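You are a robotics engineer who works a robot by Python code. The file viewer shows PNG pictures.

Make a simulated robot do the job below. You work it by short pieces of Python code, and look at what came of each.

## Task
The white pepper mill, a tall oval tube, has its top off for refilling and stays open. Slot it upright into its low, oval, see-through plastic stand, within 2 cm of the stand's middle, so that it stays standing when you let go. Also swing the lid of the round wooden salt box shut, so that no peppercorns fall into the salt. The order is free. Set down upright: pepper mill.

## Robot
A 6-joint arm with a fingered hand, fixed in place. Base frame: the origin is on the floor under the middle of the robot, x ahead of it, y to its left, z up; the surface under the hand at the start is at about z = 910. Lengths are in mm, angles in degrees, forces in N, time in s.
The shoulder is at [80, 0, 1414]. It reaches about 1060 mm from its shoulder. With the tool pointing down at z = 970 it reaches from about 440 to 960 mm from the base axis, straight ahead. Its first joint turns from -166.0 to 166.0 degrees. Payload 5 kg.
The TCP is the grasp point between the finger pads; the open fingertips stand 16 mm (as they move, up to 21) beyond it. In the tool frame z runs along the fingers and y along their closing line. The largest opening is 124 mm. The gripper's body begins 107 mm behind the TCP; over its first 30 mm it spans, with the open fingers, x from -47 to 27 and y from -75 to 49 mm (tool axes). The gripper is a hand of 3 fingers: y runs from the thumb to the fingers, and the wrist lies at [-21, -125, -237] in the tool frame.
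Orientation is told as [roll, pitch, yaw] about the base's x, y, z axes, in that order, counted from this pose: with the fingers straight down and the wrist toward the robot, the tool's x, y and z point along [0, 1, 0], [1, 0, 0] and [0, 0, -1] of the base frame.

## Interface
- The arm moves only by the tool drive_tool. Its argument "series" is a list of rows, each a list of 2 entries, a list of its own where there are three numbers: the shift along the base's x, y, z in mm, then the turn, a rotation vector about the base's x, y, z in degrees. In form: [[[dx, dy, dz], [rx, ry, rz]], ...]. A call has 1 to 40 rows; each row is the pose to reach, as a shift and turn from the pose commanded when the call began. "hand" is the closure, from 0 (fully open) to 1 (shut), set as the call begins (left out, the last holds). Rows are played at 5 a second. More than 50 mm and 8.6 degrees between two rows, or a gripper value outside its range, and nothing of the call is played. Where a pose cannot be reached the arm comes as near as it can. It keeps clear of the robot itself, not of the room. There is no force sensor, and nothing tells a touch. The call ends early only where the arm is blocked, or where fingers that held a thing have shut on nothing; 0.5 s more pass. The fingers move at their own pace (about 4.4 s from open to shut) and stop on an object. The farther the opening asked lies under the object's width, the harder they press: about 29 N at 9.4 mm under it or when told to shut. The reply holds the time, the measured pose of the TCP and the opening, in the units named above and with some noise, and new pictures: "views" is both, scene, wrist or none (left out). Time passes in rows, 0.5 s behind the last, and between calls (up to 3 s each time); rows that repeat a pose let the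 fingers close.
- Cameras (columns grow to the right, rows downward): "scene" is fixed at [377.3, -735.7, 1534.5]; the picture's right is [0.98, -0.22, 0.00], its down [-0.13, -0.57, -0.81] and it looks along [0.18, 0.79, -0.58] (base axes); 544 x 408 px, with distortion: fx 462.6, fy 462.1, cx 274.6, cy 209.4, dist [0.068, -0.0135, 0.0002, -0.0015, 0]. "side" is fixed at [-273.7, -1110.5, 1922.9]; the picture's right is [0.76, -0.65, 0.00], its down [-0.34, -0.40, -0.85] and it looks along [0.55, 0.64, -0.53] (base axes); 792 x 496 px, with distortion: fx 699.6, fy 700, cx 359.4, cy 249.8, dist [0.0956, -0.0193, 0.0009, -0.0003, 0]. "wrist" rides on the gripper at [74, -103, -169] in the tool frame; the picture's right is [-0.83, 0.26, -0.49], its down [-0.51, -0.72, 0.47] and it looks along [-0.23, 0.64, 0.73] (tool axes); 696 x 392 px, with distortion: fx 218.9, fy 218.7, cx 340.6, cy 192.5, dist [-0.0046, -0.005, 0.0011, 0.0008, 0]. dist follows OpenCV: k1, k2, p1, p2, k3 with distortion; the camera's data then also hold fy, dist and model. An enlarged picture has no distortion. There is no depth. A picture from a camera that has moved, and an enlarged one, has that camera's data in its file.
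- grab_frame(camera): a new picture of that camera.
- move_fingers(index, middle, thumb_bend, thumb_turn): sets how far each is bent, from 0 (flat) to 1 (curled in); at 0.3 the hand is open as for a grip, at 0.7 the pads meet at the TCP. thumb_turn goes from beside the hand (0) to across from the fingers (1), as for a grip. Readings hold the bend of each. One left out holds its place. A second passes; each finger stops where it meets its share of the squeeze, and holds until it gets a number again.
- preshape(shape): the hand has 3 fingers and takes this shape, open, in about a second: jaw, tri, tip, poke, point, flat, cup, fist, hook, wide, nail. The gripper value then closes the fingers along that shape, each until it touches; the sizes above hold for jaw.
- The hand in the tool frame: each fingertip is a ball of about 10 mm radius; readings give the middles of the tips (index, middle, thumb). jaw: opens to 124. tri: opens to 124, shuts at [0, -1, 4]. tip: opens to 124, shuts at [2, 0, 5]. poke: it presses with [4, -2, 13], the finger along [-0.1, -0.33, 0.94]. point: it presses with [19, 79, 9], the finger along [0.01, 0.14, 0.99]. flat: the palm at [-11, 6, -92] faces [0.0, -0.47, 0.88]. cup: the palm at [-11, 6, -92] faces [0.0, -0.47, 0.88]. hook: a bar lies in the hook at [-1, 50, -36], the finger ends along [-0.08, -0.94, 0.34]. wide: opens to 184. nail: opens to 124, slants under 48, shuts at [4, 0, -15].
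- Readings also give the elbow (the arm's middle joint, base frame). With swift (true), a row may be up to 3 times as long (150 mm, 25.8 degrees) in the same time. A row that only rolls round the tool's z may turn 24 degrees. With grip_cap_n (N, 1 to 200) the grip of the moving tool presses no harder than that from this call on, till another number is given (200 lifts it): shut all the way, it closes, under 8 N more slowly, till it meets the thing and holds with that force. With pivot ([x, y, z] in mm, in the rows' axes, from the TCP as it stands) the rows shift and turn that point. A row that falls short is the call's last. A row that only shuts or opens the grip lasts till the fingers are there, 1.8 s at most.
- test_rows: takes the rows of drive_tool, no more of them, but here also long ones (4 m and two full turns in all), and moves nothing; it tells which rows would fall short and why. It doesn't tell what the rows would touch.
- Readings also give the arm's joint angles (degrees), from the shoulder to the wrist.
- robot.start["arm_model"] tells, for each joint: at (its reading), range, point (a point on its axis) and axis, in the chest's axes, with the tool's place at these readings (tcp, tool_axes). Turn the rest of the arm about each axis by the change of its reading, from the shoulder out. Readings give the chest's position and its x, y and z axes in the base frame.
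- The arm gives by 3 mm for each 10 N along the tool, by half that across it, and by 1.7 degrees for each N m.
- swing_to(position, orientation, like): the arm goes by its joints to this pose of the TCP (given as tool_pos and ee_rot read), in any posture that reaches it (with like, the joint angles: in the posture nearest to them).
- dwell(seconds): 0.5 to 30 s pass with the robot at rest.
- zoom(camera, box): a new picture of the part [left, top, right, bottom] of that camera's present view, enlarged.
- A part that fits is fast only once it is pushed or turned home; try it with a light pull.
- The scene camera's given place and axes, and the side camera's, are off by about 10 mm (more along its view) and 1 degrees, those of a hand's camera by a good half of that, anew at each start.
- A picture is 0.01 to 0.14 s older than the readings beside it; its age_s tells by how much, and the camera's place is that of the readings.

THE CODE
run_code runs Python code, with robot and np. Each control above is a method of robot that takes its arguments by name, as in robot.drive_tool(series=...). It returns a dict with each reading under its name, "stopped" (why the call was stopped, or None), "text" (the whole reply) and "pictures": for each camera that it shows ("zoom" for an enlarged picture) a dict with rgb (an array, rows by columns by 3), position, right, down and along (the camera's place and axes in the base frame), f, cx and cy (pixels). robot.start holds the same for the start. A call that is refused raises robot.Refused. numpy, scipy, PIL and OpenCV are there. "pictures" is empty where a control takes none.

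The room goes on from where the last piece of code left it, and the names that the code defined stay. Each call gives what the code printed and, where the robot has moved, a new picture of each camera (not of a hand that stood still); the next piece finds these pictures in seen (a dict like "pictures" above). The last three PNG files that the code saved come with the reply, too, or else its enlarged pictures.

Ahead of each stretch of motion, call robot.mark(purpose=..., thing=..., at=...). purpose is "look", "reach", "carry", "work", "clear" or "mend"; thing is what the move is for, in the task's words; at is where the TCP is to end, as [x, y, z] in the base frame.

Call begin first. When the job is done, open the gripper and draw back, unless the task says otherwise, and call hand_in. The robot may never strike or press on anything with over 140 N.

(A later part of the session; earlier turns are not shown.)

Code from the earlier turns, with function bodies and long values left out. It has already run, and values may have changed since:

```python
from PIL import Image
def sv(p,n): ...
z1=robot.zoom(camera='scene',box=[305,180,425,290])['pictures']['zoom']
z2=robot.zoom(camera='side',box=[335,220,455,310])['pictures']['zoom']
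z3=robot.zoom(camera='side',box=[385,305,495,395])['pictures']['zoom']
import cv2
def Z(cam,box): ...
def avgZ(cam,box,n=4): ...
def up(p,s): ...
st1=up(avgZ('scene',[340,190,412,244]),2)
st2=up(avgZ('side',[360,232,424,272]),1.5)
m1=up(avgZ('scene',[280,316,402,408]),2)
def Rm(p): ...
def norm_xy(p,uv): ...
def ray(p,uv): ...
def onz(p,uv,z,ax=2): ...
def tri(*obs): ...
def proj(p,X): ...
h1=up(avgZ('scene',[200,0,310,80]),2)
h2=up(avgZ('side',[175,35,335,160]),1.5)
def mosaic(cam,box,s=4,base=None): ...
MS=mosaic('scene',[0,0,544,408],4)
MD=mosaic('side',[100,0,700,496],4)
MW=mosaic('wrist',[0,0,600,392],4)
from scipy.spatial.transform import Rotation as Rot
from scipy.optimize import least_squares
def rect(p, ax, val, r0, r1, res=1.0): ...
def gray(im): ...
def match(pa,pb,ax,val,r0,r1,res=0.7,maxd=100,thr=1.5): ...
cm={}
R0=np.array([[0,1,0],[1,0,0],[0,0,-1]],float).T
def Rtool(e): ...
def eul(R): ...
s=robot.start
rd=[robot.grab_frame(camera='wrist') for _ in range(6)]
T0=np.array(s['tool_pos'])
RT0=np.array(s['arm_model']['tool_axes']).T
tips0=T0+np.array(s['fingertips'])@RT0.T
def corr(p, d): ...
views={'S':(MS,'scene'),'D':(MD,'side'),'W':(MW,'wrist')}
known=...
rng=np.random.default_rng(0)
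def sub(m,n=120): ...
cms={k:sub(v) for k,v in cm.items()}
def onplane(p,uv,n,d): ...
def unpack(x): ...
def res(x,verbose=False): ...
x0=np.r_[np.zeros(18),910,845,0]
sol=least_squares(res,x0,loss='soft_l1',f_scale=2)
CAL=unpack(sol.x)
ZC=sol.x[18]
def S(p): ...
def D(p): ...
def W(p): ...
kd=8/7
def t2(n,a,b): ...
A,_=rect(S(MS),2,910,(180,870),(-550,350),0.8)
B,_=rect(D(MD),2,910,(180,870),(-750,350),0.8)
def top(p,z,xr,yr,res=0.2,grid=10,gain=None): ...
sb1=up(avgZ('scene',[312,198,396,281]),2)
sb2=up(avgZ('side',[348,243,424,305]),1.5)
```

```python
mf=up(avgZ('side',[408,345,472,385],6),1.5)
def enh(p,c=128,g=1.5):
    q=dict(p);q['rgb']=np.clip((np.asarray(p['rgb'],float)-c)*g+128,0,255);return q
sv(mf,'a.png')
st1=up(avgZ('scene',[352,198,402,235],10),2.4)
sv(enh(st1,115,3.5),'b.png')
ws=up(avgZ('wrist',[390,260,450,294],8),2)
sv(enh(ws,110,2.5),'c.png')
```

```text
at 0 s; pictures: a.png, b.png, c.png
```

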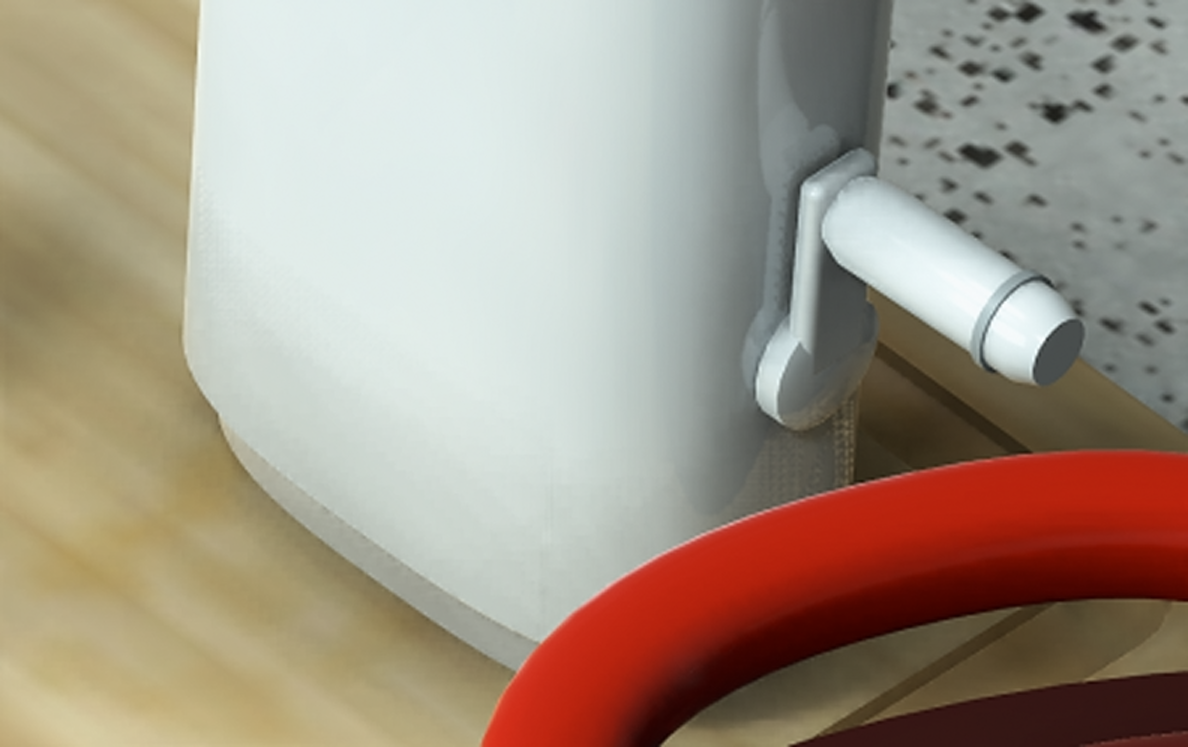

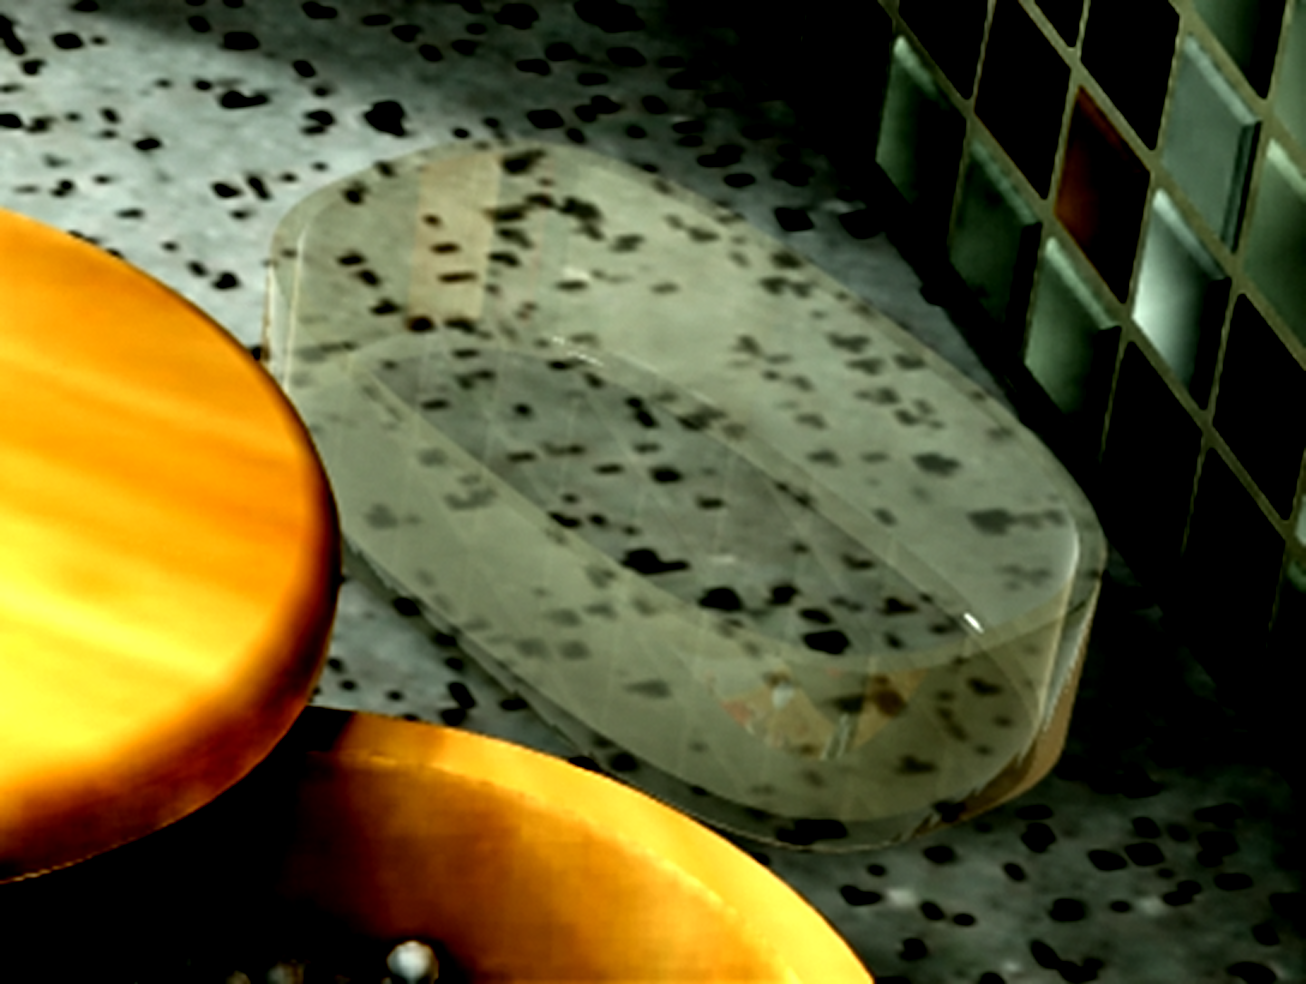

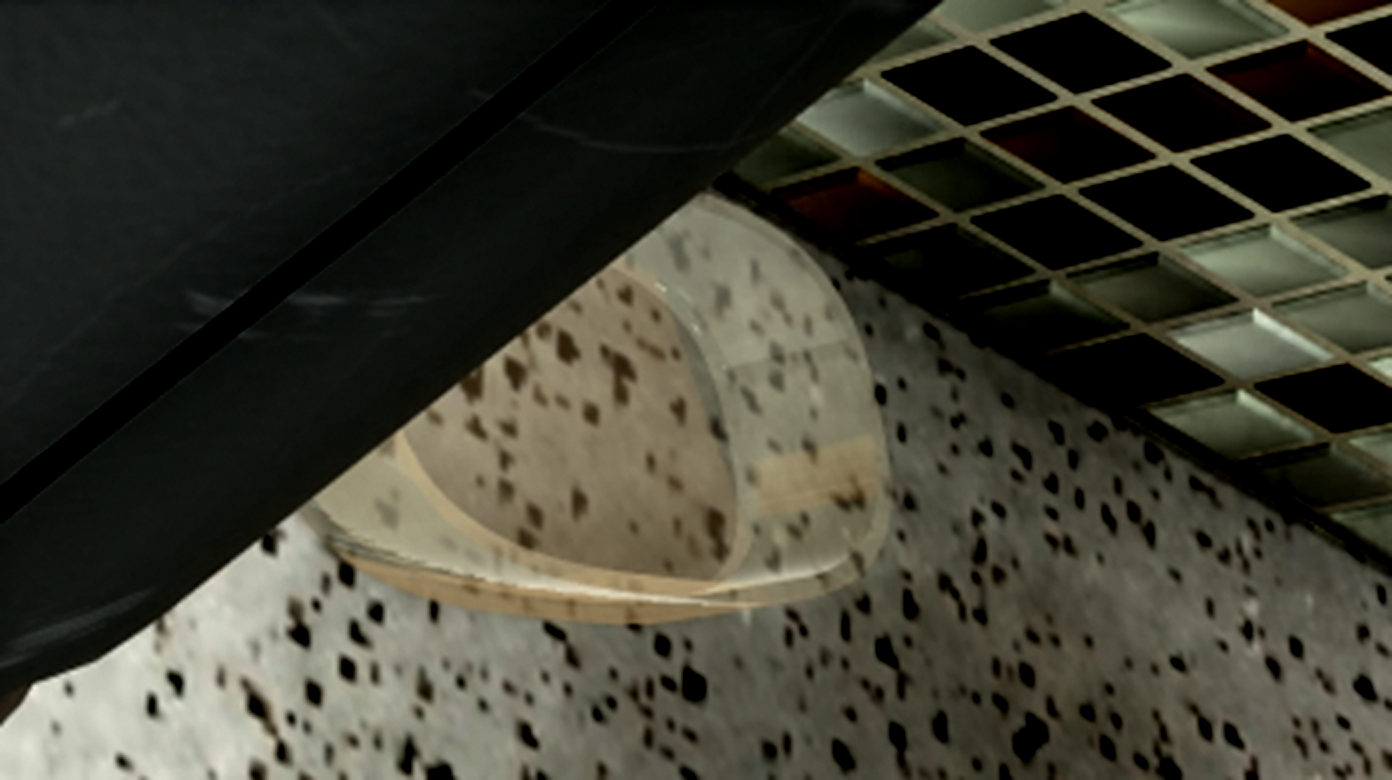

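```python
def se(cx,cy,yaw,a,b,n,z,N=200):
    t=np.linspace(0,2*np.pi,N);c,s_=np.cos(t),np.sin(t)
    r=(np.abs(c/a)**n+np.abs(s_/b)**n)**(-1/n);x,y=r*c,r*s_
    w=np.radians(yaw);return np.c_[cx+x*np.cos(w)-y*np.sin(w),cy+x*np.sin(w)+y*np.cos(w),np.full(N,z)]
def sed(P,cx,cy,yaw,a,b,n):
    w=np.radians(yaw);dx=P[:,0]-cx;dy=P[:,1]-cy
    x=np.abs(dx*np.cos(w)+dy*np.sin(w))+1e-9;y=np.abs(-dx*np.sin(w)+dy*np.cos(w))+1e-9
    F=((x/a)**n+(y/b)**n)**(1/n);g=F**(1-n)*np.hypot(x**(n-1)/a**n,y**(n-1)/b**n);return (F-1)/g
so=[(268,258),(280,218),(320,187),(400,155),(470,141),(540,141),(600,153),(680,187),(760,232),(850,291),(940,356),(1020,425),(1080,495),(1106,545)]
si=[(370,378),(450,448),(530,510),(620,572),(700,620),(780,655),(850,668),(930,660),(1000,635),(1060,598),(1077,550)]
sbt=[(450,652),(560,735),(700,818),(780,847),(850,852),(930,832),(1000,805),(1055,770)]
wo=[(712,196),(780,235),(835,295),(868,365),(886,440),(892,510),(880,555),(850,585)]
wb=[(340,560),(430,595),(530,615),(620,624),(690,620)]
do=[(280,265),(330,235),(400,228),(500,240),(600,268),(700,305),(770,340),(793,372)]
def rs(x):
    cx,cy,yaw,a,b,n,zt,t,tb=x
    return np.r_[sed(onz(S(st1),so,zt),cx,cy,yaw,a,b,n),sed(onz(S(st1),si,zt),cx,cy,yaw,a-t,b-t,n),sed(onz(S(st1),sbt,ZC),cx,cy,yaw,a-tb,b-tb,n),
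      sed(onz(W(ws),wo,zt),cx,cy,yaw,a,b,n),sed(onz(W(ws),wb,ZC),cx,cy,yaw,a-tb,b-tb,n),sed(onz(D(st2),do,zt),cx,cy,yaw,a,b,n)]
f=least_squares(rs,[806,26,15,23,40,2.8,930,2,0]);ST=f.x;print(ST,f.fun.std())
def draw(p,curves,cols=[(255,0,0),(0,255,0),(0,0,255),(255,0,255),(0,255,255),(255,255,0)]):
    A=np.ascontiguousarray(np.clip(p['rgb'],0,255).astype(np.uint8))
    for i,c in enumerate(curves):
        for u in proj(p,c):
            if np.all(np.abs(u)<1e4): cv2.circle(A,(int(round(u[0])),int(round(u[1]))),1,cols[i%len(cols)],-1)
    return A
def stc(x=None):
    cx,cy,yaw,a,b,n,zt,t,tb=ST if x is None else x
    return [se(cx,cy,yaw,a,b,n,zt),se(cx,cy,yaw,a-t,b-t,n,zt),se(cx,cy,yaw,a-tb,b-tb,n,ZC)]
Image.fromarray(draw(enh(S(st1),115,3),stc())).save('a.png')
mo=[(322,180),(335,125),(380,93),(470,78),(540,94),(600,155),(660,265),(700,360),(716,440),(700,495),(640,528),(560,542),(490,524),(430,465),(380,375),(340,270)]
mo2=[(284,110),(300,90),(335,78),(390,92),(440,120),(480,152),(490,175),(470,197),(430,208),(380,195),(330,165),(295,133)]
def rm(x):
    return np.r_[sed(onz(S(m1),mo,x[6]),*x[:6]),0.5*sed(onz(D(z3),mo2,x[6]),*x[:6])]
f=least_squares(rm,[558,-381,0,23.5,40.5,2.8,1038]);ML=f.x;print(ML,f.fun.std())
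t2('crumb',(721,1527),(822,1399));t2('crumb',(720,1541),(828,1407));t2('tri',(890,1613),(954,1399))
body=[(185,350),(200,390),(240,432),(320,500),(400,555),(480,607),(535,638)]
foot=[(220,425),(240,466),(300,524),(400,597),(510,668)]
for z in (936,938,940,942,944,946,948): print(z,sed(onz(D(mf),body,z),*ML[:6]))
for z in (926,928,930): print(z,sed(onz(D(mf),foot,z),*ML[:6]))
Image.fromarray(draw(D(mf),[se(*ML[:6],944),se(*ML[:3],ML[3]-3.5,ML[4]-3.5,ML[5],928)])).save('b.png')
Image.fromarray(draw(S(m1),[se(*ML),se(*ML[:6],944)])).save('c.png')
```

```text
[804.88  26.01  17.51  23.41  40.45   2.9  930.2    1.86   2.13] 0.5255922048709717
[ 558.12 -380.81    0.58   23.07   40.76    2.92 1037.73] 0.21788616254387205
crumb [ 349.01 -309.08  930.23] [0.4, 0.4]
crumb [ 348.3  -314.77  929.24] [0.1, 0.1]
tri [ 405.16 -357.56  930.08] [0.1, 0.1]
936 [-0.79 -1.3  -2.15 -2.11 -2.29 -2.32 -2.12]
938 [-0.6  -0.35 -0.77 -0.47 -0.61 -0.5  -0.16]
940 [-0.12  0.71  0.64  1.17  1.08  1.31  1.79]
942 [0.6  1.88 2.1  2.83 2.78 3.14 3.73]
944 [1.48 3.12 3.59 4.49 4.48 4.96 5.65]
946 [2.5  4.43 5.11 6.16 6.2  6.79 7.56]
948 [3.62 5.8  6.67 7.83 7.92 8.63 9.46]
926 [-5.24 -5.62 -5.71 -5.7  -5.93]
928 [-4.88 -4.35 -4.1  -4.04 -4.02]
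930 [-4.13 -3.01 -2.51 -2.38 -2.12]
at 0 s; pictures: a.png, b.png, c.png
```

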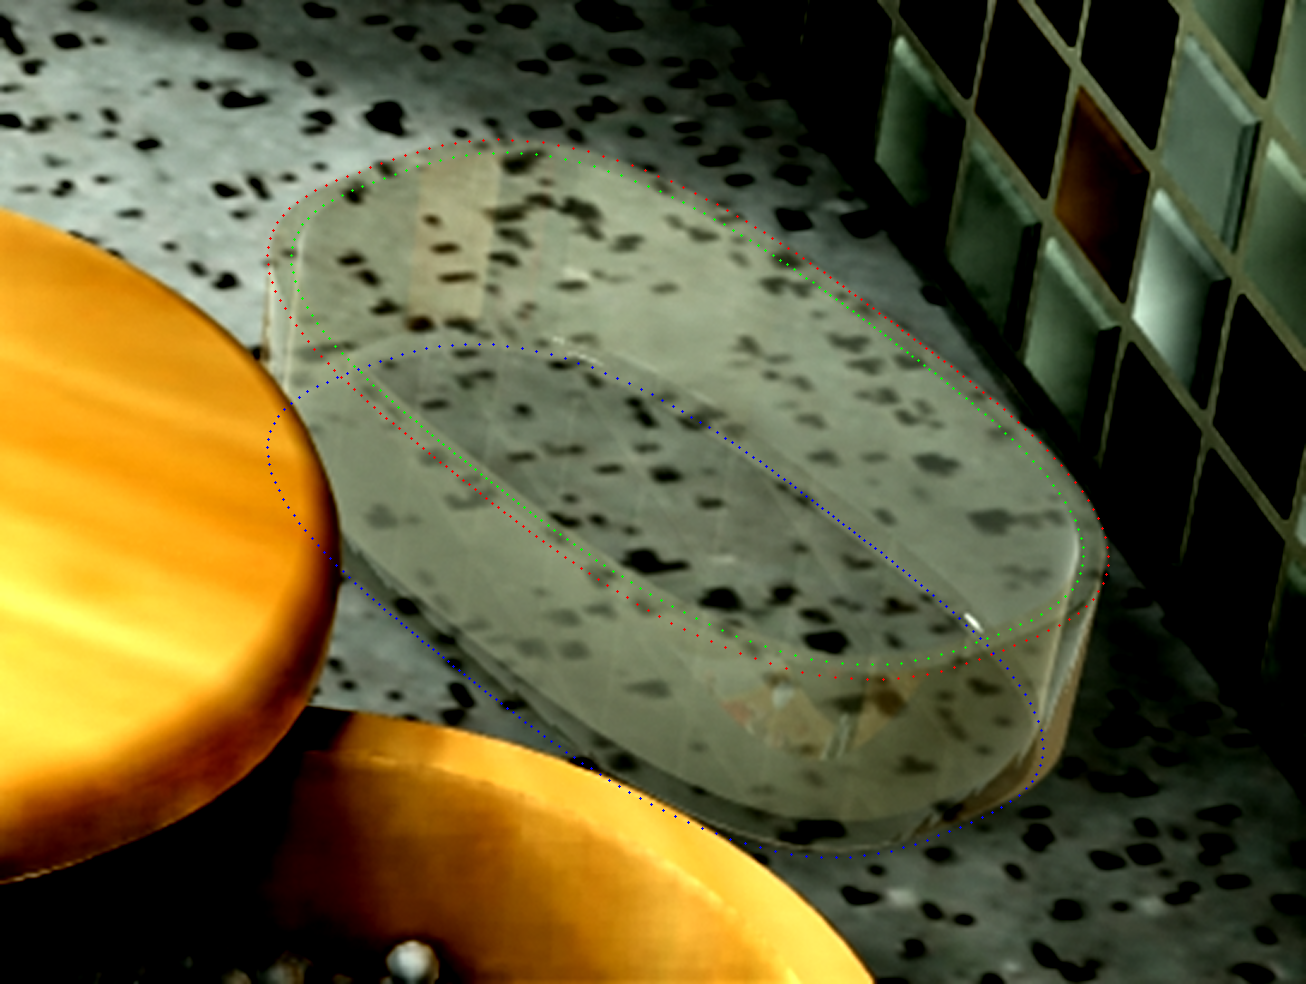

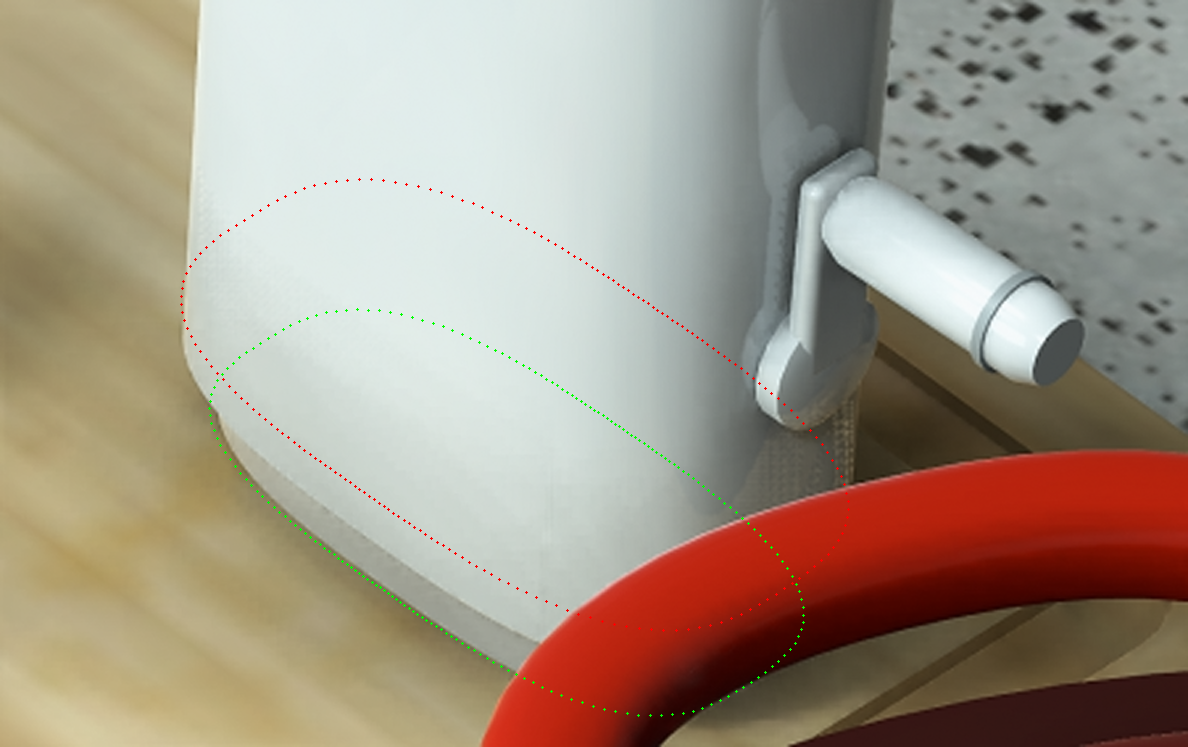

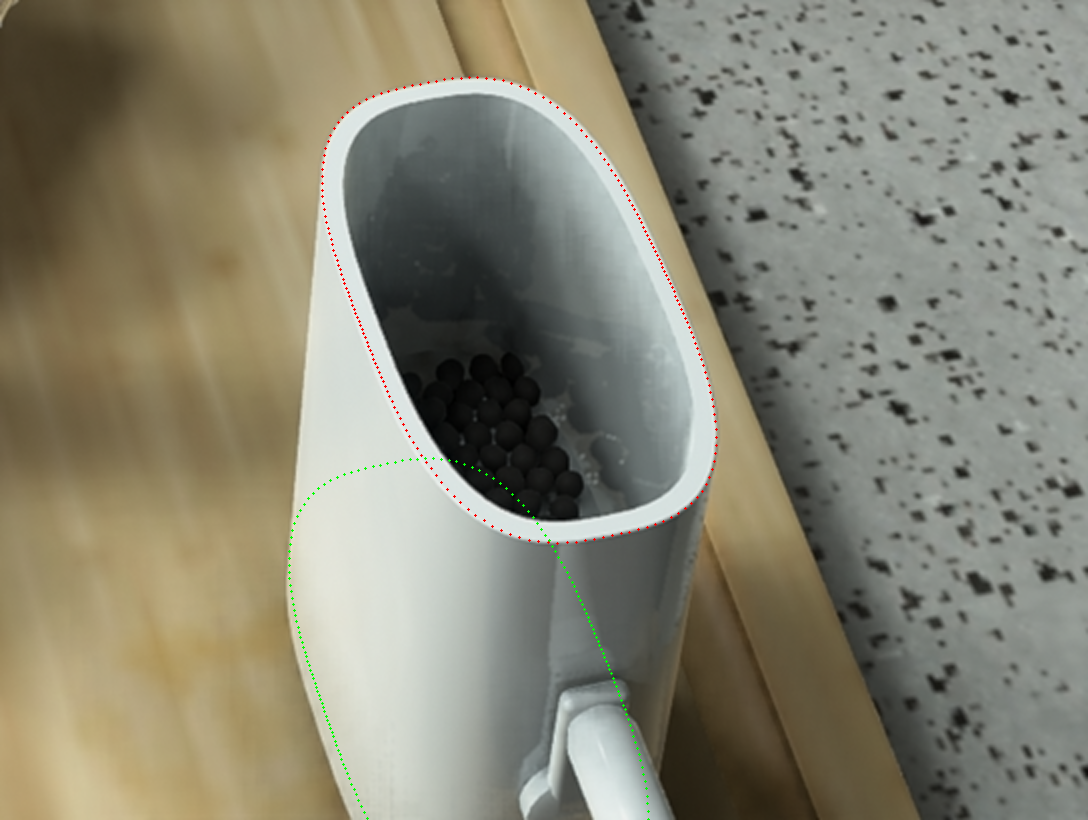

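```python
AM=robot.start['arm_model'];CH=np.array([0,0,1414.])
q0=np.array(AM['at']);PT=np.array(AM['point'])+CH;AX=np.array(AM['axis']);RG=np.array(AM['range'])
TCP0=np.array(AM['tcp'])+CH;TA0=np.array(AM['tool_axes']).T
U_,_,V_=np.linalg.svd(TA0);TA0=U_@V_
JI=[0,1,3,4,5,6]
def fkall(q):
    R=np.eye(3);t=np.zeros(3);out=[]
    for i in range(7):
        if i!=2:
            Ri=Rot.from_rotvec(AX[i]/np.linalg.norm(AX[i])*np.radians(q[i]-q0[i])).as_matrix()
            t=R@(PT[i]-Ri@PT[i])+t;R=R@Ri
        out.append((R,t))
    return out
def fk(q):
    R,t=fkall(q)[-1];return R@TCP0+t,R@TA0
def ik(p,R,qi):
    def r(x):
        q=np.zeros(7);q[JI]=x;pp,RR=fk(q);return np.r_[pp-p,300*Rot.from_matrix(RR@R.T).as_rotvec()]
    s_=least_squares(r,np.array(qi,float)[JI],method='lm');q=np.zeros(7);q[JI]=s_.x;return q,np.linalg.norm(s_.fun)
def marg(q): return np.min(np.minimum(q-RG[:,0],RG[:,1]-q)[JI])
# arm spheres (link idx, centre at start, radius)
SP=[]
ua=(PT[2]-PT[1]);ua/=np.linalg.norm(ua)
for d,r in [(100,62),(150,62),(200,60),(250,57),(300,54)]: SP.append((1,PT[1]+ua*d+(PT[3]-PT[1]-ua*415)*max(0,(d-150)/265)**2,r,'upper'))
SP.append((1,PT[1]+ua*355+(PT[3]-PT[1]-ua*415)*.55,54,'upper'))
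for k in (-22,0,22): SP.append((3,PT[3]+AX[3]*k,52,'elbow'))
SP.append((3,(PT[3]+PT[4])/2,50,'fore'))
for d in np.linspace(0,250,7): SP.append((4,PT[4]+AX[4]*d,47,'fore'))
for k in (-18,18): SP.append((4,PT[5]+AX[5]*k,42,'wrist'))
for d in (45,90): SP.append((5,PT[5]+AX[6]*d,42,'wrist'))
HS=[((-15,-55,-138),38),((-12,-25,-120),35),((-10,5,-108),32),((-8,30,-95),30),((0,-58,-95),22),((0,-62,-65),18),((74,-103,-169),30),((45,-95,-170),25)]
def fingers(g=124):
    y=g/2+10;k=y/72
    o=[((0,-y,3),11),((0,-y+6*k-8*(1-k),-25),15),((0,-62+25*(1-k),-48),15)]
    for x in (9,-16): o+=[((x,y,5),11),((x,y+7+8*(1-k),-15),12),((x,42+35*k,-42),13),((x,45+15*k,-65),15)]
    return o
def spheres(q,g=124,extra=[]):
    F=fkall(q);o=[(F[i][0]@c+F[i][1],r,n) for i,c,r,n in SP];p,R=fk(q)
    o+=[(p+R@np.array(c,float),r,'cam' if c[0]>40 else 'hand') for c,r in HS]+[(p+R@np.array(c,float),r,'finger') for c,r in fingers(g)]+[(p+R@np.array(c,float),r,'held') for c,r in extra]
    return o
def drawsp(p,sp):
    A=np.ascontiguousarray(np.clip(p['rgb'],0,255).astype(np.uint8))
    for c,r,n in sp:
        u=proj(p,c)[0];d=(c-p['position'])@p['along']
        if d>50: cv2.circle(A,(int(u[0]),int(u[1])),int(p['f']*r/d),(255,0,0),1)
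    return A
Image.fromarray(drawsp(S(MS),spheres(q0))[:700,:1400]).save('a.png')
Image.fromarray(drawsp(D(MD),spheres(q0))[100:1050,:900]).save('b.png')
def Rz(a): return Rot.from_euler('z',a,degrees=True).as_matrix()
def Ry(a): return Rot.from_euler('y',a,degrees=True).as_matrix()
def Rx(a): return Rot.from_euler('x',a,degrees=True).as_matrix()
def alliks(p,R):
    o=[]
    for j4 in (-120,-40,40,120):
        for j5 in (-70,35):
            for j6 in (-100,0,100):
                q,e=ik(p,R,[0,45,0,90,j4,j5,j6]);q=(q+180)%360-180
                if e<.5 and q[3]>0 and abs(q[0])<100 and not any(np.abs(q-w).max()<1 for w in o): o.append(q)
    return o
for sgn in (90,-90):
    for tilt in (20,30,45,60,75):
        for nm,p,yw in (('pick',np.array([558,-381,1020.]),.6),('place',np.array([805,26,1012.]),17.5)):
            R=Rz(yw)@Ry(-tilt)@Rz(sgn)@R0
            for q in alliks(p,R):
                if marg(q)>-10: F=fkall(q);print(sgn,tilt,nm,q,round(marg(q)),'elbow',(F[3][0]@PT[3]+F[3][1]).round(),'wrist',(F[5][0]@PT[5]+F[5][1]).round())
```

```text
90 20 place [   9.     51.01    0.     54.21   42.63 -102.74 -112.48] 12 elbow [ 423.  -54. 1184.] wrist [ 784. -111. 1242.]
90 30 pick [  53.21   37.67    0.     78.41   52.98 -121.93 -126.86] -7 elbow [ 251. -228. 1110.] wrist [ 459. -507. 1236.]
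90 30 place [  10.47   44.2     0.     65.04   46.76  -99.31 -116.  ] 16 elbow [ 392.  -58. 1144.] wrist [ 747. -123. 1228.]
90 45 pick [  57.25   31.94    0.     83.09   62.08 -115.38 -134.87] 0 elbow [ 217. -213. 1083.] wrist [ 407. -507. 1203.]
90 45 place [  12.7    35.72    0.     75.22   53.57  -91.66 -124.53] 23 elbow [ 348.  -60. 1100.] wrist [ 697. -139. 1195.]
90 60 pick [  60.76   27.07    0.     83.85   71.33 -109.06 -145.66] 6 elbow [ 190. -196. 1063.] wrist [ 364. -508. 1157.]
90 60 place [  14.74   28.81    0.     79.72   62.23  -82.93 -137.03] 32 elbow [ 307.  -60. 1070.] wrist [ 657. -152. 1149.]
90 75 pick [  63.31   23.58    0.     80.68   81.06 -104.25 -158.93] 11 elbow [ 171. -181. 1050.] wrist [ 336. -508. 1102.]
90 75 place [  16.29   23.91    0.     78.92   73.83  -75.36 -153.98] 18 elbow [ 276.  -57. 1051.] wrist [ 629. -160. 1094.]
-90 20 pick [ 34.42  15.71   0.   115.07 -19.67 -93.41  53.86] 22 elbow [ 204.  -85. 1025.] wrist [ 455. -257. 1236.]
-90 20 place [-10.98  33.     0.    85.37 -34.6  -93.32  80.28] 22 elbow [ 335.   49. 1088.] wrist [ 671.  115. 1228.]
-90 30 pick [ 37.19  10.63   0.   118.46 -13.41 -84.56  58.25] 29 elbow [ 172.  -70. 1014.] wrist [ 420. -258. 1215.]
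-90 30 place [-10.57  27.22   0.    91.75 -33.41 -85.7   85.66] 29 elbow [ 301.   41. 1063.] wrist [ 637.  104. 1207.]
-90 45 pick [ 41.31   3.17   0.   120.44  -4.36 -68.17  63.37] 27 elbow [ 127.  -41. 1002.] wrist [ 374. -258. 1173.]
-90 45 place [ -9.96  19.22   0.    97.39 -33.44 -71.46  95.62] 44 elbow [ 251.   30. 1035.] wrist [ 593.   90. 1165.]
-90 60 pick [ 44.78  -3.05   0.   118.52   5.29 -49.21  65.64] 28 elbow [ 92. -12. 998.] wrist [ 340. -258. 1120.]
-90 60 place [ -9.44  12.68   0.    98.16 142.36  54.78 -70.66] 0 elbow [ 208.   21. 1018.] wrist [ 561.   80. 1112.]
-90 60 place [ -9.45  12.69   0.    98.19 -37.62 -54.83 109.32] 49 elbow [ 208.   21. 1018.] wrist [ 561.   80. 1112.]
-90 75 pick [  46.9    -6.93    0.    112.9  -160.74   29.45 -118.06] 3 elbow [ 73.   8. 997.] wrist [ 322. -259. 1061.]
-90 75 pick [ 46.93  -6.92   0.   112.92  19.3  -29.51  61.9 ] 34 elbow [ 73.   8. 997.] wrist [ 322. -259. 1061.]
-90 75 place [ -9.12   8.67   0.    94.1  128.9   38.35 -48.28] 17 elbow [ 180.   16. 1010.] wrist [ 543.   74. 1053.]
-90 75 place [ -9.14   8.67   0.    94.12 -51.07 -38.4  131.68] 40 elbow [ 180.   16. 1010.] wrist [ 543.   74. 1053.]
at 0 s; pictures: a.png, b.png
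```

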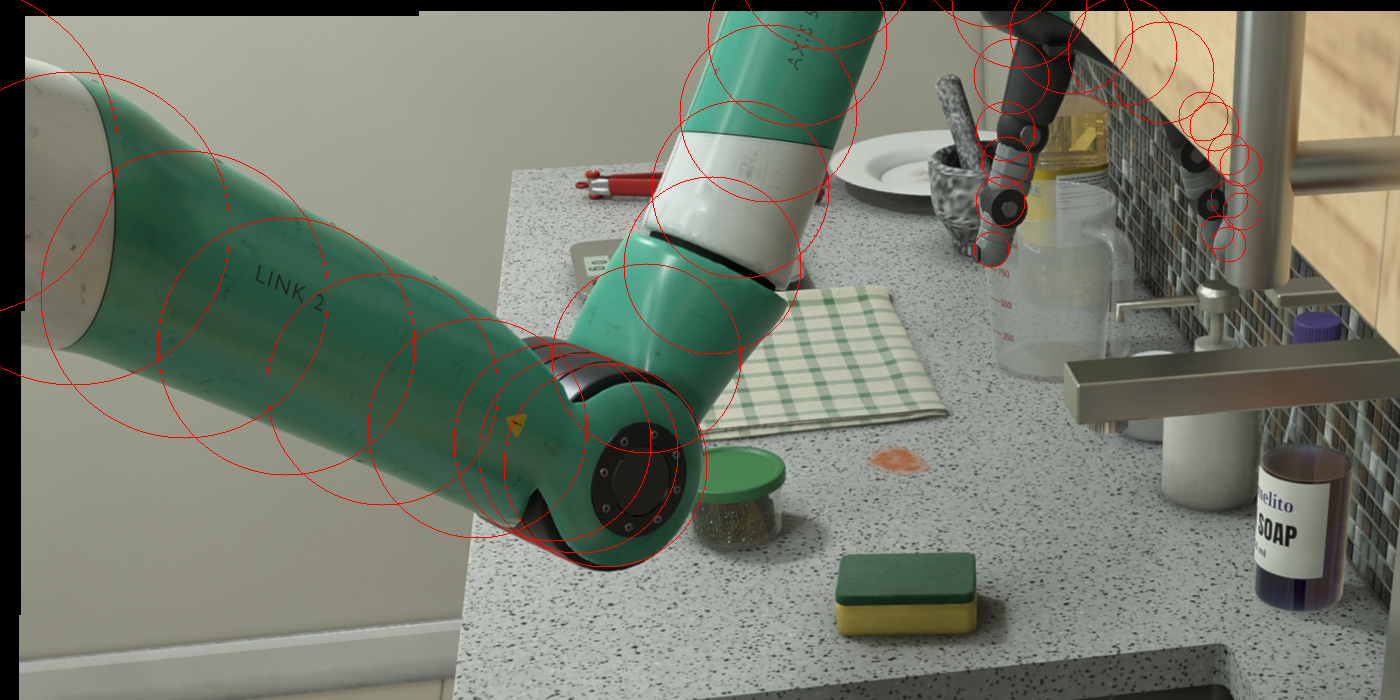

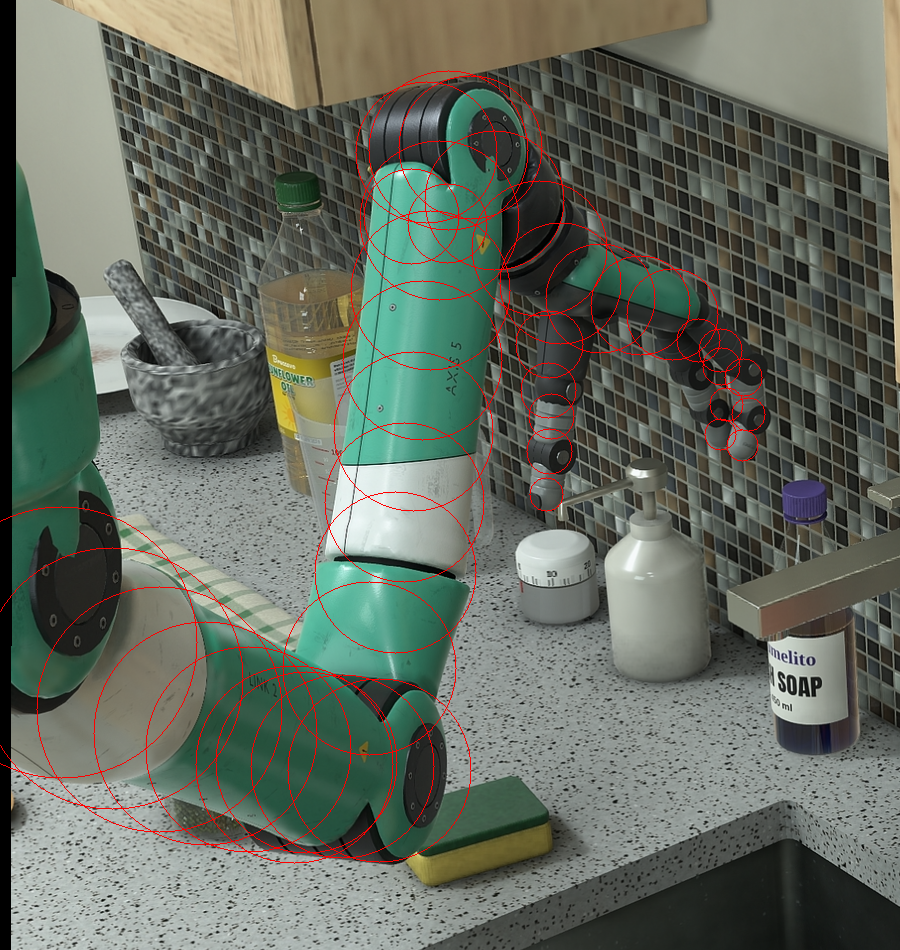

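```python
def circ(P):
    f=least_squares(lambda x:np.hypot(P[:,0]-x[0],P[:,1]-x[1])-x[2],[P[:,0].mean(),P[:,1].mean(),50]);return f.x,f.fun.std()
# rectified picture coordinates (0.25 mm/px, x0=640, ytop=30)
def rp(pts,off=0): pts=np.array(pts,float);return np.c_[640+(pts[:,0]-off)*.25,29.75-pts[:,1]*.25]
print('box',circ(rp([(140,521),(165,432),(364,362),(430,402),(477,515),(460,595),(410,656),(310,690),(220,665),(160,600)])))
print('lid bottom',circ(rp([(58,255),(72,330),(110,385),(165,417),(222,427),(290,412),(345,378),(372,345)])))
print('lid bottom D',circ(rp([(640,335),(680,390),(735,421),(790,427),(850,413),(905,380)],560)))
lt=np.array([(110,115),(170,62),(250,41),(330,62),(390,118),(417,205)],float);lt2=np.array([(700,105),(760,64),(835,49),(910,68),(970,125),(995,210)],float)
for z in (982,984,986,988):
    a=onz(S(sb1),proj(S(sb1),np.c_[rp(lt),np.full(6,974)]),z);b=onz(D(sb2),proj(D(sb2),np.c_[rp(lt2,560),np.full(6,974)]),z)
    print(z,circ(a),circ(b))
rim=np.array([(1070,1520),(1100,1430),(1170,1372),(1280,1335),(1370,1330),(1480,1352),(1600,1425),(1670,1520),(1685,1590),(1660,1690)])*kd
for z in (1030,1050,1070,1090): print('pot',z,circ(onz(D(MD),rim,z)),onz(D(MD),np.array([(1170,1345),(1215,1308),(1290,1292),(1345,1305)])*kd,z-15)[:,:2].ravel())
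bs=[(535,1200),(580,1085),(700,995),(880,958),(1060,1005),(1150,1130),(1125,1270),(1000,1370),(830,1410),(660,1370),(570,1295)]
bd=np.array([(602,1180),(640,1095),(730,1045),(870,1040),(975,1095),(1008,1165),(970,1255),(870,1312),(760,1318),(650,1265)])*kd
for z in (1000,1010,1020): print('bowl',z,circ(onz(S(MS),bs,z)),circ(onz(D(MD),bd,z)))
t2('small bowl',(970,1000),(740,1072));t2('spoon',(1025,975),(770,1050));t2('herb',(800,1090),(750,1135));t2('onionL',(655,1085),(637,1163))
print(onz(D(MD),np.array([(785,422),(262,182)])*kd,1394.4))
t2('crank top',(1381,1567),(1235,1238))
sv(sb1,'a.png');sv(sb2,'b.png')
```

```text
box (array([ 717.17, -100.48,   42.21]), np.float64(0.11514280567045856))
lid bottom (array([696.3 , -35.03,  42.14]), np.float64(0.3461126450324455))
lid bottom D (array([696.72, -36.09,  41.13]), np.float64(0.3548391646423717))
982 (array([697.83, -32.84,  41.35]), np.float64(0.08202359378859739)) (array([698.64, -33.44,  41.66]), np.float64(0.2787732559058195))
984 (array([696.71, -35.41,  41.2 ]), np.float64(0.08172522938816038)) (array([696.55, -35.74,  41.57]), np.float64(0.27817703511991143))
986 (array([695.59, -37.98,  41.05]), np.float64(0.08142686498775592)) (array([694.47, -38.03,  41.48]), np.float64(0.277580814334015))
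988 (array([694.47, -40.55,  40.9 ]), np.float64(0.08112850058730302)) (array([692.39, -40.33,  41.39]), np.float64(0.27698459354808097))
pot 1030 (array([ 424.97, -633.76,  143.43]), np.float64(1.3607719312545148)) [ 459.18 -467.92  498.16 -464.03  538.1  -482.23  552.52 -508.74]
pot 1050 (array([ 409.19, -644.42,  140.2 ]), np.float64(1.3300940075253)) [ 442.9  -482.08  481.02 -478.27  520.07 -496.07  534.17 -521.99]
pot 1070 (array([ 393.4 , -655.08,  136.97]), np.float64(1.2994160837961173)) [ 426.62 -496.24  463.87 -492.52  502.04 -509.91  515.82 -535.25]
pot 1090 (array([ 377.62, -665.73,  133.73]), np.float64(1.2687381600669234)) [ 410.34 -510.39  446.73 -506.76  484.01 -523.75  497.47 -548.5 ]
bowl 1000 (array([ 415.41, -198.51,  123.19]), np.float64(1.500250442981826)) (array([ 420.11, -209.23,  126.11]), np.float64(5.11859940566471))
bowl 1010 (array([ 414.92, -208.69,  120.87]), np.float64(1.472040786114527)) (array([ 412.53, -219.02,  124.73]), np.float64(5.062788611504732))
bowl 1020 (array([ 414.44, -218.86,  118.56]), np.float64(1.44383112924723)) (array([ 404.95, -228.8 ,  123.36]), np.float64(5.006977817344719))
small bowl [485.42 -58.68 951.74] [0.4, 0.4]
spoon [513.56 -53.86 955.72] [1.7, 1.7]
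herb [ 398.01 -184.56 1022.16] [1.8, 1.8]
onionL [ 340.57 -151.1  1009.06] [0.3, 0.3]
[[ 532.09  -69.72 1394.4 ]
 [ 537.93  548.91 1394.4 ]]
crank top [ 556.63 -425.08 1006.5 ] [0.7, 0.7]
at 0 s; pictures: a.png, b.png
```

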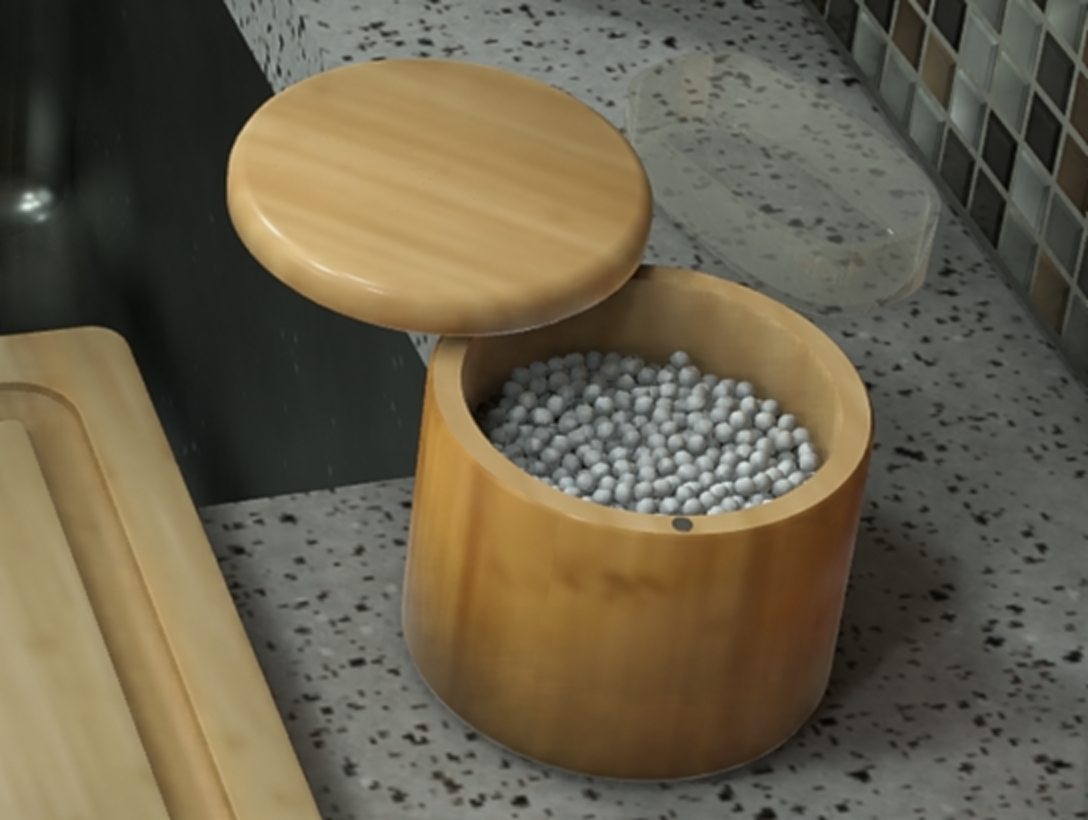

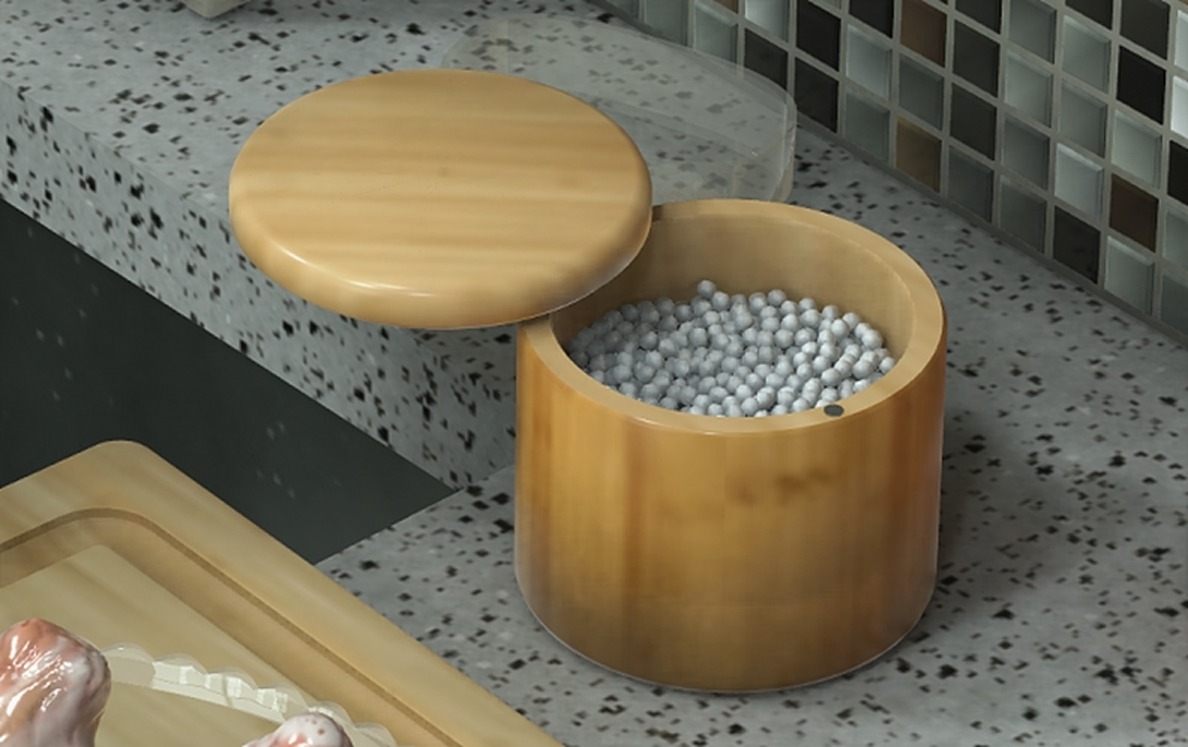

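```python
def sbox(C,lo,hi):
    d=np.maximum(np.array(lo)-C,C-np.array(hi));return np.linalg.norm(np.maximum(d,0),axis=1)+np.minimum(d.max(1),0)
def scyl(C,c,r,z0,z1):
    d=np.c_[np.hypot(C[:,0]-c[0],C[:,1]-c[1])-r,np.maximum(z0-C[:,2],C[:,2]-z1)];return np.linalg.norm(np.maximum(d,0),axis=1)+np.minimum(d.max(1),0)
OB={'counter':(sbox,(213,-1200,0),(850,1500,910)),'wall':(sbox,(848,-2000,0),(2000,2000,3000)),'cab':(sbox,(530,-452,1392),(860,-67,2200)),'cab2':(sbox,(530,546,1392),(860,1500,2200)),
'handle':(scyl,(495,-413),8,1415,1650),'post':(sbox,(779,132,900),(818,171,1228)),'spout':(sbox,(581,133,1147),(818,169,1181)),'lever':(sbox,(687,138,1198),(818,168,1238)),
'board':(sbox,(288,-442,900),(645,10,929)),'bowl':(scyl,(413,-212),125,929,1030),'bone':(sbox,(286,-228,1000),(340,-190,1045)),'dish':(scyl,(485,-55),48,929,975),
'can':(scyl,(812,-200),39,910,1054),'salt':(scyl,(717.2,-100.5),42.3,910,986),'lid':(scyl,(696.4,-35.5),42.3,974,986),
'pot':(scyl,(402,-646),142,930,1080),'pothandle':(sbox,(425,-560,1030),(535,-478,1060)),'soap':(scyl,(794,377),32,910,1115),'disp':(scyl,(780,545),45,910,1075),'jar':(scyl,(410,540),40,910,990),'mill':(sbox,(535,-422,928),(582,-340,1038))}
def clear(q,g=124,skip=(),extra=[],skipparts=()):
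    sp=[s_ for s_ in spheres(q,g,extra) if s_[2] not in skipparts];C=np.array([s_[0] for s_ in sp]);r=np.array([s_[1] for s_ in sp]);o=[]
    for k,v in OB.items():
        if k in skip: continue
        d=v[0](C,*v[1:])-r;i=d.argmin();o.append((round(d[i]),k,sp[i][2]))
    return sorted(o)
from scipy.interpolate import CubicSpline,PchipInterpolator
from scipy.spatial.transform import RotationSpline
def path(wps,step=35,astep=6.5,ease=(True,True),pchip=False):
    P=np.array([w[0] for w in wps],float);Rs=Rot.from_matrix([w[1] for w in wps])
    rv=(Rs*Rs[0].inv()).as_rotvec()
    d=np.maximum(np.linalg.norm(np.diff(P,axis=0),axis=1)/step,np.degrees((Rs[1:]*Rs[:-1].inv()).magnitude())/astep)
    t=np.r_[0,np.cumsum(d)]
    sp=(PchipInterpolator(t,P) if pchip else CubicSpline(t,P,bc_type='natural'));sr=PchipInterpolator(t,rv)
    tt=np.linspace(0,t[-1],600);PP=sp(tt);RR=Rot.from_rotvec(sr(tt))*Rs[0]
    s_=np.r_[0,np.cumsum(np.maximum(np.linalg.norm(np.diff(PP,axis=0),axis=1)/step,np.degrees((RR[1:]*RR[:-1].inv()).magnitude())/astep))]
    n=1
    while True:
        v=np.ones(n)
        for k,e in enumerate((.35,.7)):
            if k<n:
                if ease[0]: v[k]=min(v[k],e)
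                if ease[1]: v[-1-k]=min(v[-1-k],e)
        if v.sum()>=s_[-1]: break
        n+=1
    ti=np.interp(np.cumsum(v)/v.sum()*s_[-1],s_,tt)
    return [(sp(x),(Rot.from_rotvec(sr(x))*Rs[0]).as_matrix()) for x in ti]
CMD=[np.array(robot.start['tool_pos']),Rtool([0,0,0])];QN=q0.copy()
def rows(ps): return [[[float(v) for v in (p-CMD[0])],[float(v) for v in Rot.from_matrix(R@CMD[1].T).as_rotvec(degrees=True)]] for p,R in ps]
def check(ps,q=None,**k):
    q=QN if q is None else q
    for p,R in ps:
        q,e=ik(p,R,q);print(p.round(),eul(R).round(),q[JI].round(),'m',round(marg(q)),round(e,1),clear(q,**k)[:3])
    return q
PIV=np.array([726.4,-61.7]);BALL=np.array([5,1.3,3.6])
def pushpt(ang,gap=0,z=980.5,lead=0):
    a=np.radians(ang);c=PIV+39.9*np.array([np.cos(a),np.sin(a)]);b=a-np.pi/2+np.radians(lead)
    return np.r_[c+(52.2+gap)*np.array([np.cos(b),np.sin(b)]),z]
A0=np.degrees(np.arctan2(-35.5-PIV[1],696.4-PIV[0]));A1=np.degrees(np.arctan2(-100.5-PIV[1],717.2-PIV[0]))%360;print(A0,A1)
Rp=Rtool([0,0,25])
pre=pushpt(A0,12,lead=10)-Rp@BALL;print(pre)
p1=path([tuple(CMD),((560,270,1200),Rtool([0,-18,5])),((530,130,1200),Rtool([0,-22,12])),((590,20,1130),Rtool([0,-12,22])),(pre+[-12,0,45],Rp)],step=42)
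qq=check(p1,g=10)
print(robot.test_rows(series=rows(p1))['text'])
print('push');check([(pushpt(a,lead=10)-Rp@BALL,Rp) for a in np.linspace(A0,A1,6)],qq,g=0,skip=('lid','salt'))
```

```text
138.86820403832172 256.66075109663666
[730.47  14.42 984.1 ]
[ 642.  355. 1182.] [ 0. -2.  0.] [ -38.   42.  105.  -24. -112.   21.] m 3 0.0 [(96, 'cab2', 'cam'), (112, 'soap', 'finger'), (145, 'wall', 'finger')]
[ 624.  340. 1186.] [ 0. -6.  1.] [ -39.   38.  112.  -26. -111.   19.] m 4 0.0 [(117, 'cab2', 'cam'), (132, 'soap', 'finger'), (144, 'lever', 'finger')]
[ 596.  315. 1192.] [  0. -12.   3.] [ -40.   32.  122.  -29. -109.   16.] m 6 0.0 [(120, 'counter', 'elbow'), (120, 'spout', 'finger'), (129, 'lever', 'finger')]
[ 570.  285. 1197.] [  0. -17.   4.] [ -39.   27.  132.  -29. -108.   13.] m 7 0.0 [(92, 'spout', 'finger'), (99, 'counter', 'elbow'), (119, 'lever', 'finger')]
[ 550.  252. 1203.] [  0. -19.   6.] [ -37.   23.  139.  -27. -109.   10.] m 6 0.0 [(62, 'spout', 'finger'), (86, 'counter', 'elbow'), (103, 'board', 'elbow')]
[ 536.  214. 1206.] [  0. -20.   8.] [ -32.   20.  146.  -22. -109.    6.] m 1 0.0 [(38, 'spout', 'finger'), (76, 'counter', 'elbow'), (84, 'board', 'elbow')]
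[ 529.  175. 1207.] [  0. -22.  10.] [ -25.   17.  150.  -14. -110.    4.] m -3 0.0 [(32, 'spout', 'finger'), (68, 'board', 'elbow'), (68, 'counter', 'elbow')]
[ 529.  136. 1201.] [  0. -22.  12.] [ -16.   15.  153.   -4. -109.    1.] m -6 0.0 [(29, 'spout', 'finger'), (61, 'board', 'elbow'), (62, 'counter', 'elbow')]
[ 536.   99. 1190.] [ -0. -21.  14.] [  -6.   14.  152.    7. -107.   -2.] m -5 0.0 [(28, 'spout', 'finger'), (58, 'counter', 'elbow'), (63, 'board', 'elbow')]
[ 550.   66. 1172.] [ -1. -18.  17.] [   2.   14.  148.   16. -107.   -7.] m -1 0.0 [(43, 'spout', 'finger'), (59, 'counter', 'elbow'), (63, 'board', 'elbow')]
[ 569.   38. 1151.] [ -0. -15.  20.] [   8.   15.  142.   22. -107.  -11.] m 5 0.0 [(60, 'board', 'elbow'), (63, 'counter', 'elbow'), (64, 'spout', 'finger')]
[ 593.   18. 1127.] [  0. -12.  22.] [  10.   17.  135.   25. -106.  -15.] m 9 0.0 [(53, 'bowl', 'fore'), (57, 'cab', 'fore'), (59, 'board', 'elbow')]
[ 622.    8. 1102.] [ 0. -9. 23.] [  11.   19.  127.   25. -104.  -19.] m 11 0.0 [(41, 'bowl', 'fore'), (41, 'cab', 'fore'), (59, 'board', 'elbow')]
[ 653.    6. 1077.] [ 0. -6. 24.] [  10.   21.  119.   23. -102.  -21.] m 13 0.0 [(34, 'bowl', 'fore'), (45, 'cab', 'fore'), (63, 'board', 'elbow')]
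[ 685.    9. 1054.] [ 0. -3. 25.] [  8.  24. 111.  21. -99. -23.] m 16 0.0 [(32, 'bowl', 'fore'), (52, 'lid', 'finger'), (61, 'cab', 'fore')]
[ 707.   12. 1037.] [ 0. -1. 25.] [  7.  26. 105.  19. -97. -23.] m 18 0.0 [(30, 'bowl', 'elbow'), (36, 'lid', 'finger'), (67, 'salt', 'finger')]
[ 718.   14. 1029.] [ 0.  0. 25.] [  6.  28. 102.  18. -96. -24.] m 19 0.0 [(29, 'bowl', 'elbow'), (29, 'lid', 'finger'), (64, 'wall', 'finger')]
would fall short: row 7, 8, 9, 10, 11 (row 7: joint 3 at its end (1 is at the shoulder); short by 30.0 mm and 2.0 degrees; another posture of the arm reaches the last pose)
fingertips at the last pose, as now bent (base frame): [[779.0, 53.0, 1024.0], [790.0, 30.0, 1023.0], [653.0, -16.0, 1026.0]]
push
[724.   4. 984.] [ 0.  0. 25.] [  7.  25.  97.  19. -90. -27.] m 25 0.0 [(25, 'bowl', 'fore'), (58, 'counter', 'finger'), (59, 'wall', 'finger')]
[696.  -3. 984.] [ 0.  0. 25.] [  8.  22. 103.  19. -92. -27.] m 23 0.0 [(19, 'bowl', 'fore'), (56, 'board', 'finger'), (58, 'counter', 'finger')]
[673. -21. 984.] [ 0.  0. 25.] [ 11.  20. 106.  21. -94. -28.] m 21 0.0 [(11, 'bowl', 'fore'), (45, 'board', 'finger'), (58, 'counter', 'finger')]
[659. -46. 984.] [ 0.  0. 25.] [ 14.  19. 108.  22. -96. -31.] m 19 0.0 [(3, 'bowl', 'fore'), (41, 'board', 'finger'), (58, 'counter', 'finger')]
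[657. -75. 984.] [ 0.  0. 25.] [ 17.  19. 107.  24. -97. -33.] m 18 0.0 [(-2, 'bowl', 'fore'), (41, 'board', 'finger'), (58, 'counter', 'finger')]
[ 666. -103.  984.] [ 0.  0. 25.] [ 20.  21. 104.  25. -96. -36.] m 19 0.0 [(-3, 'bowl', 'fore'), (42, 'board', 'finger'), (49, 'bone', 'fore')]
at 0 s; pictures: scene, wrist, side
```

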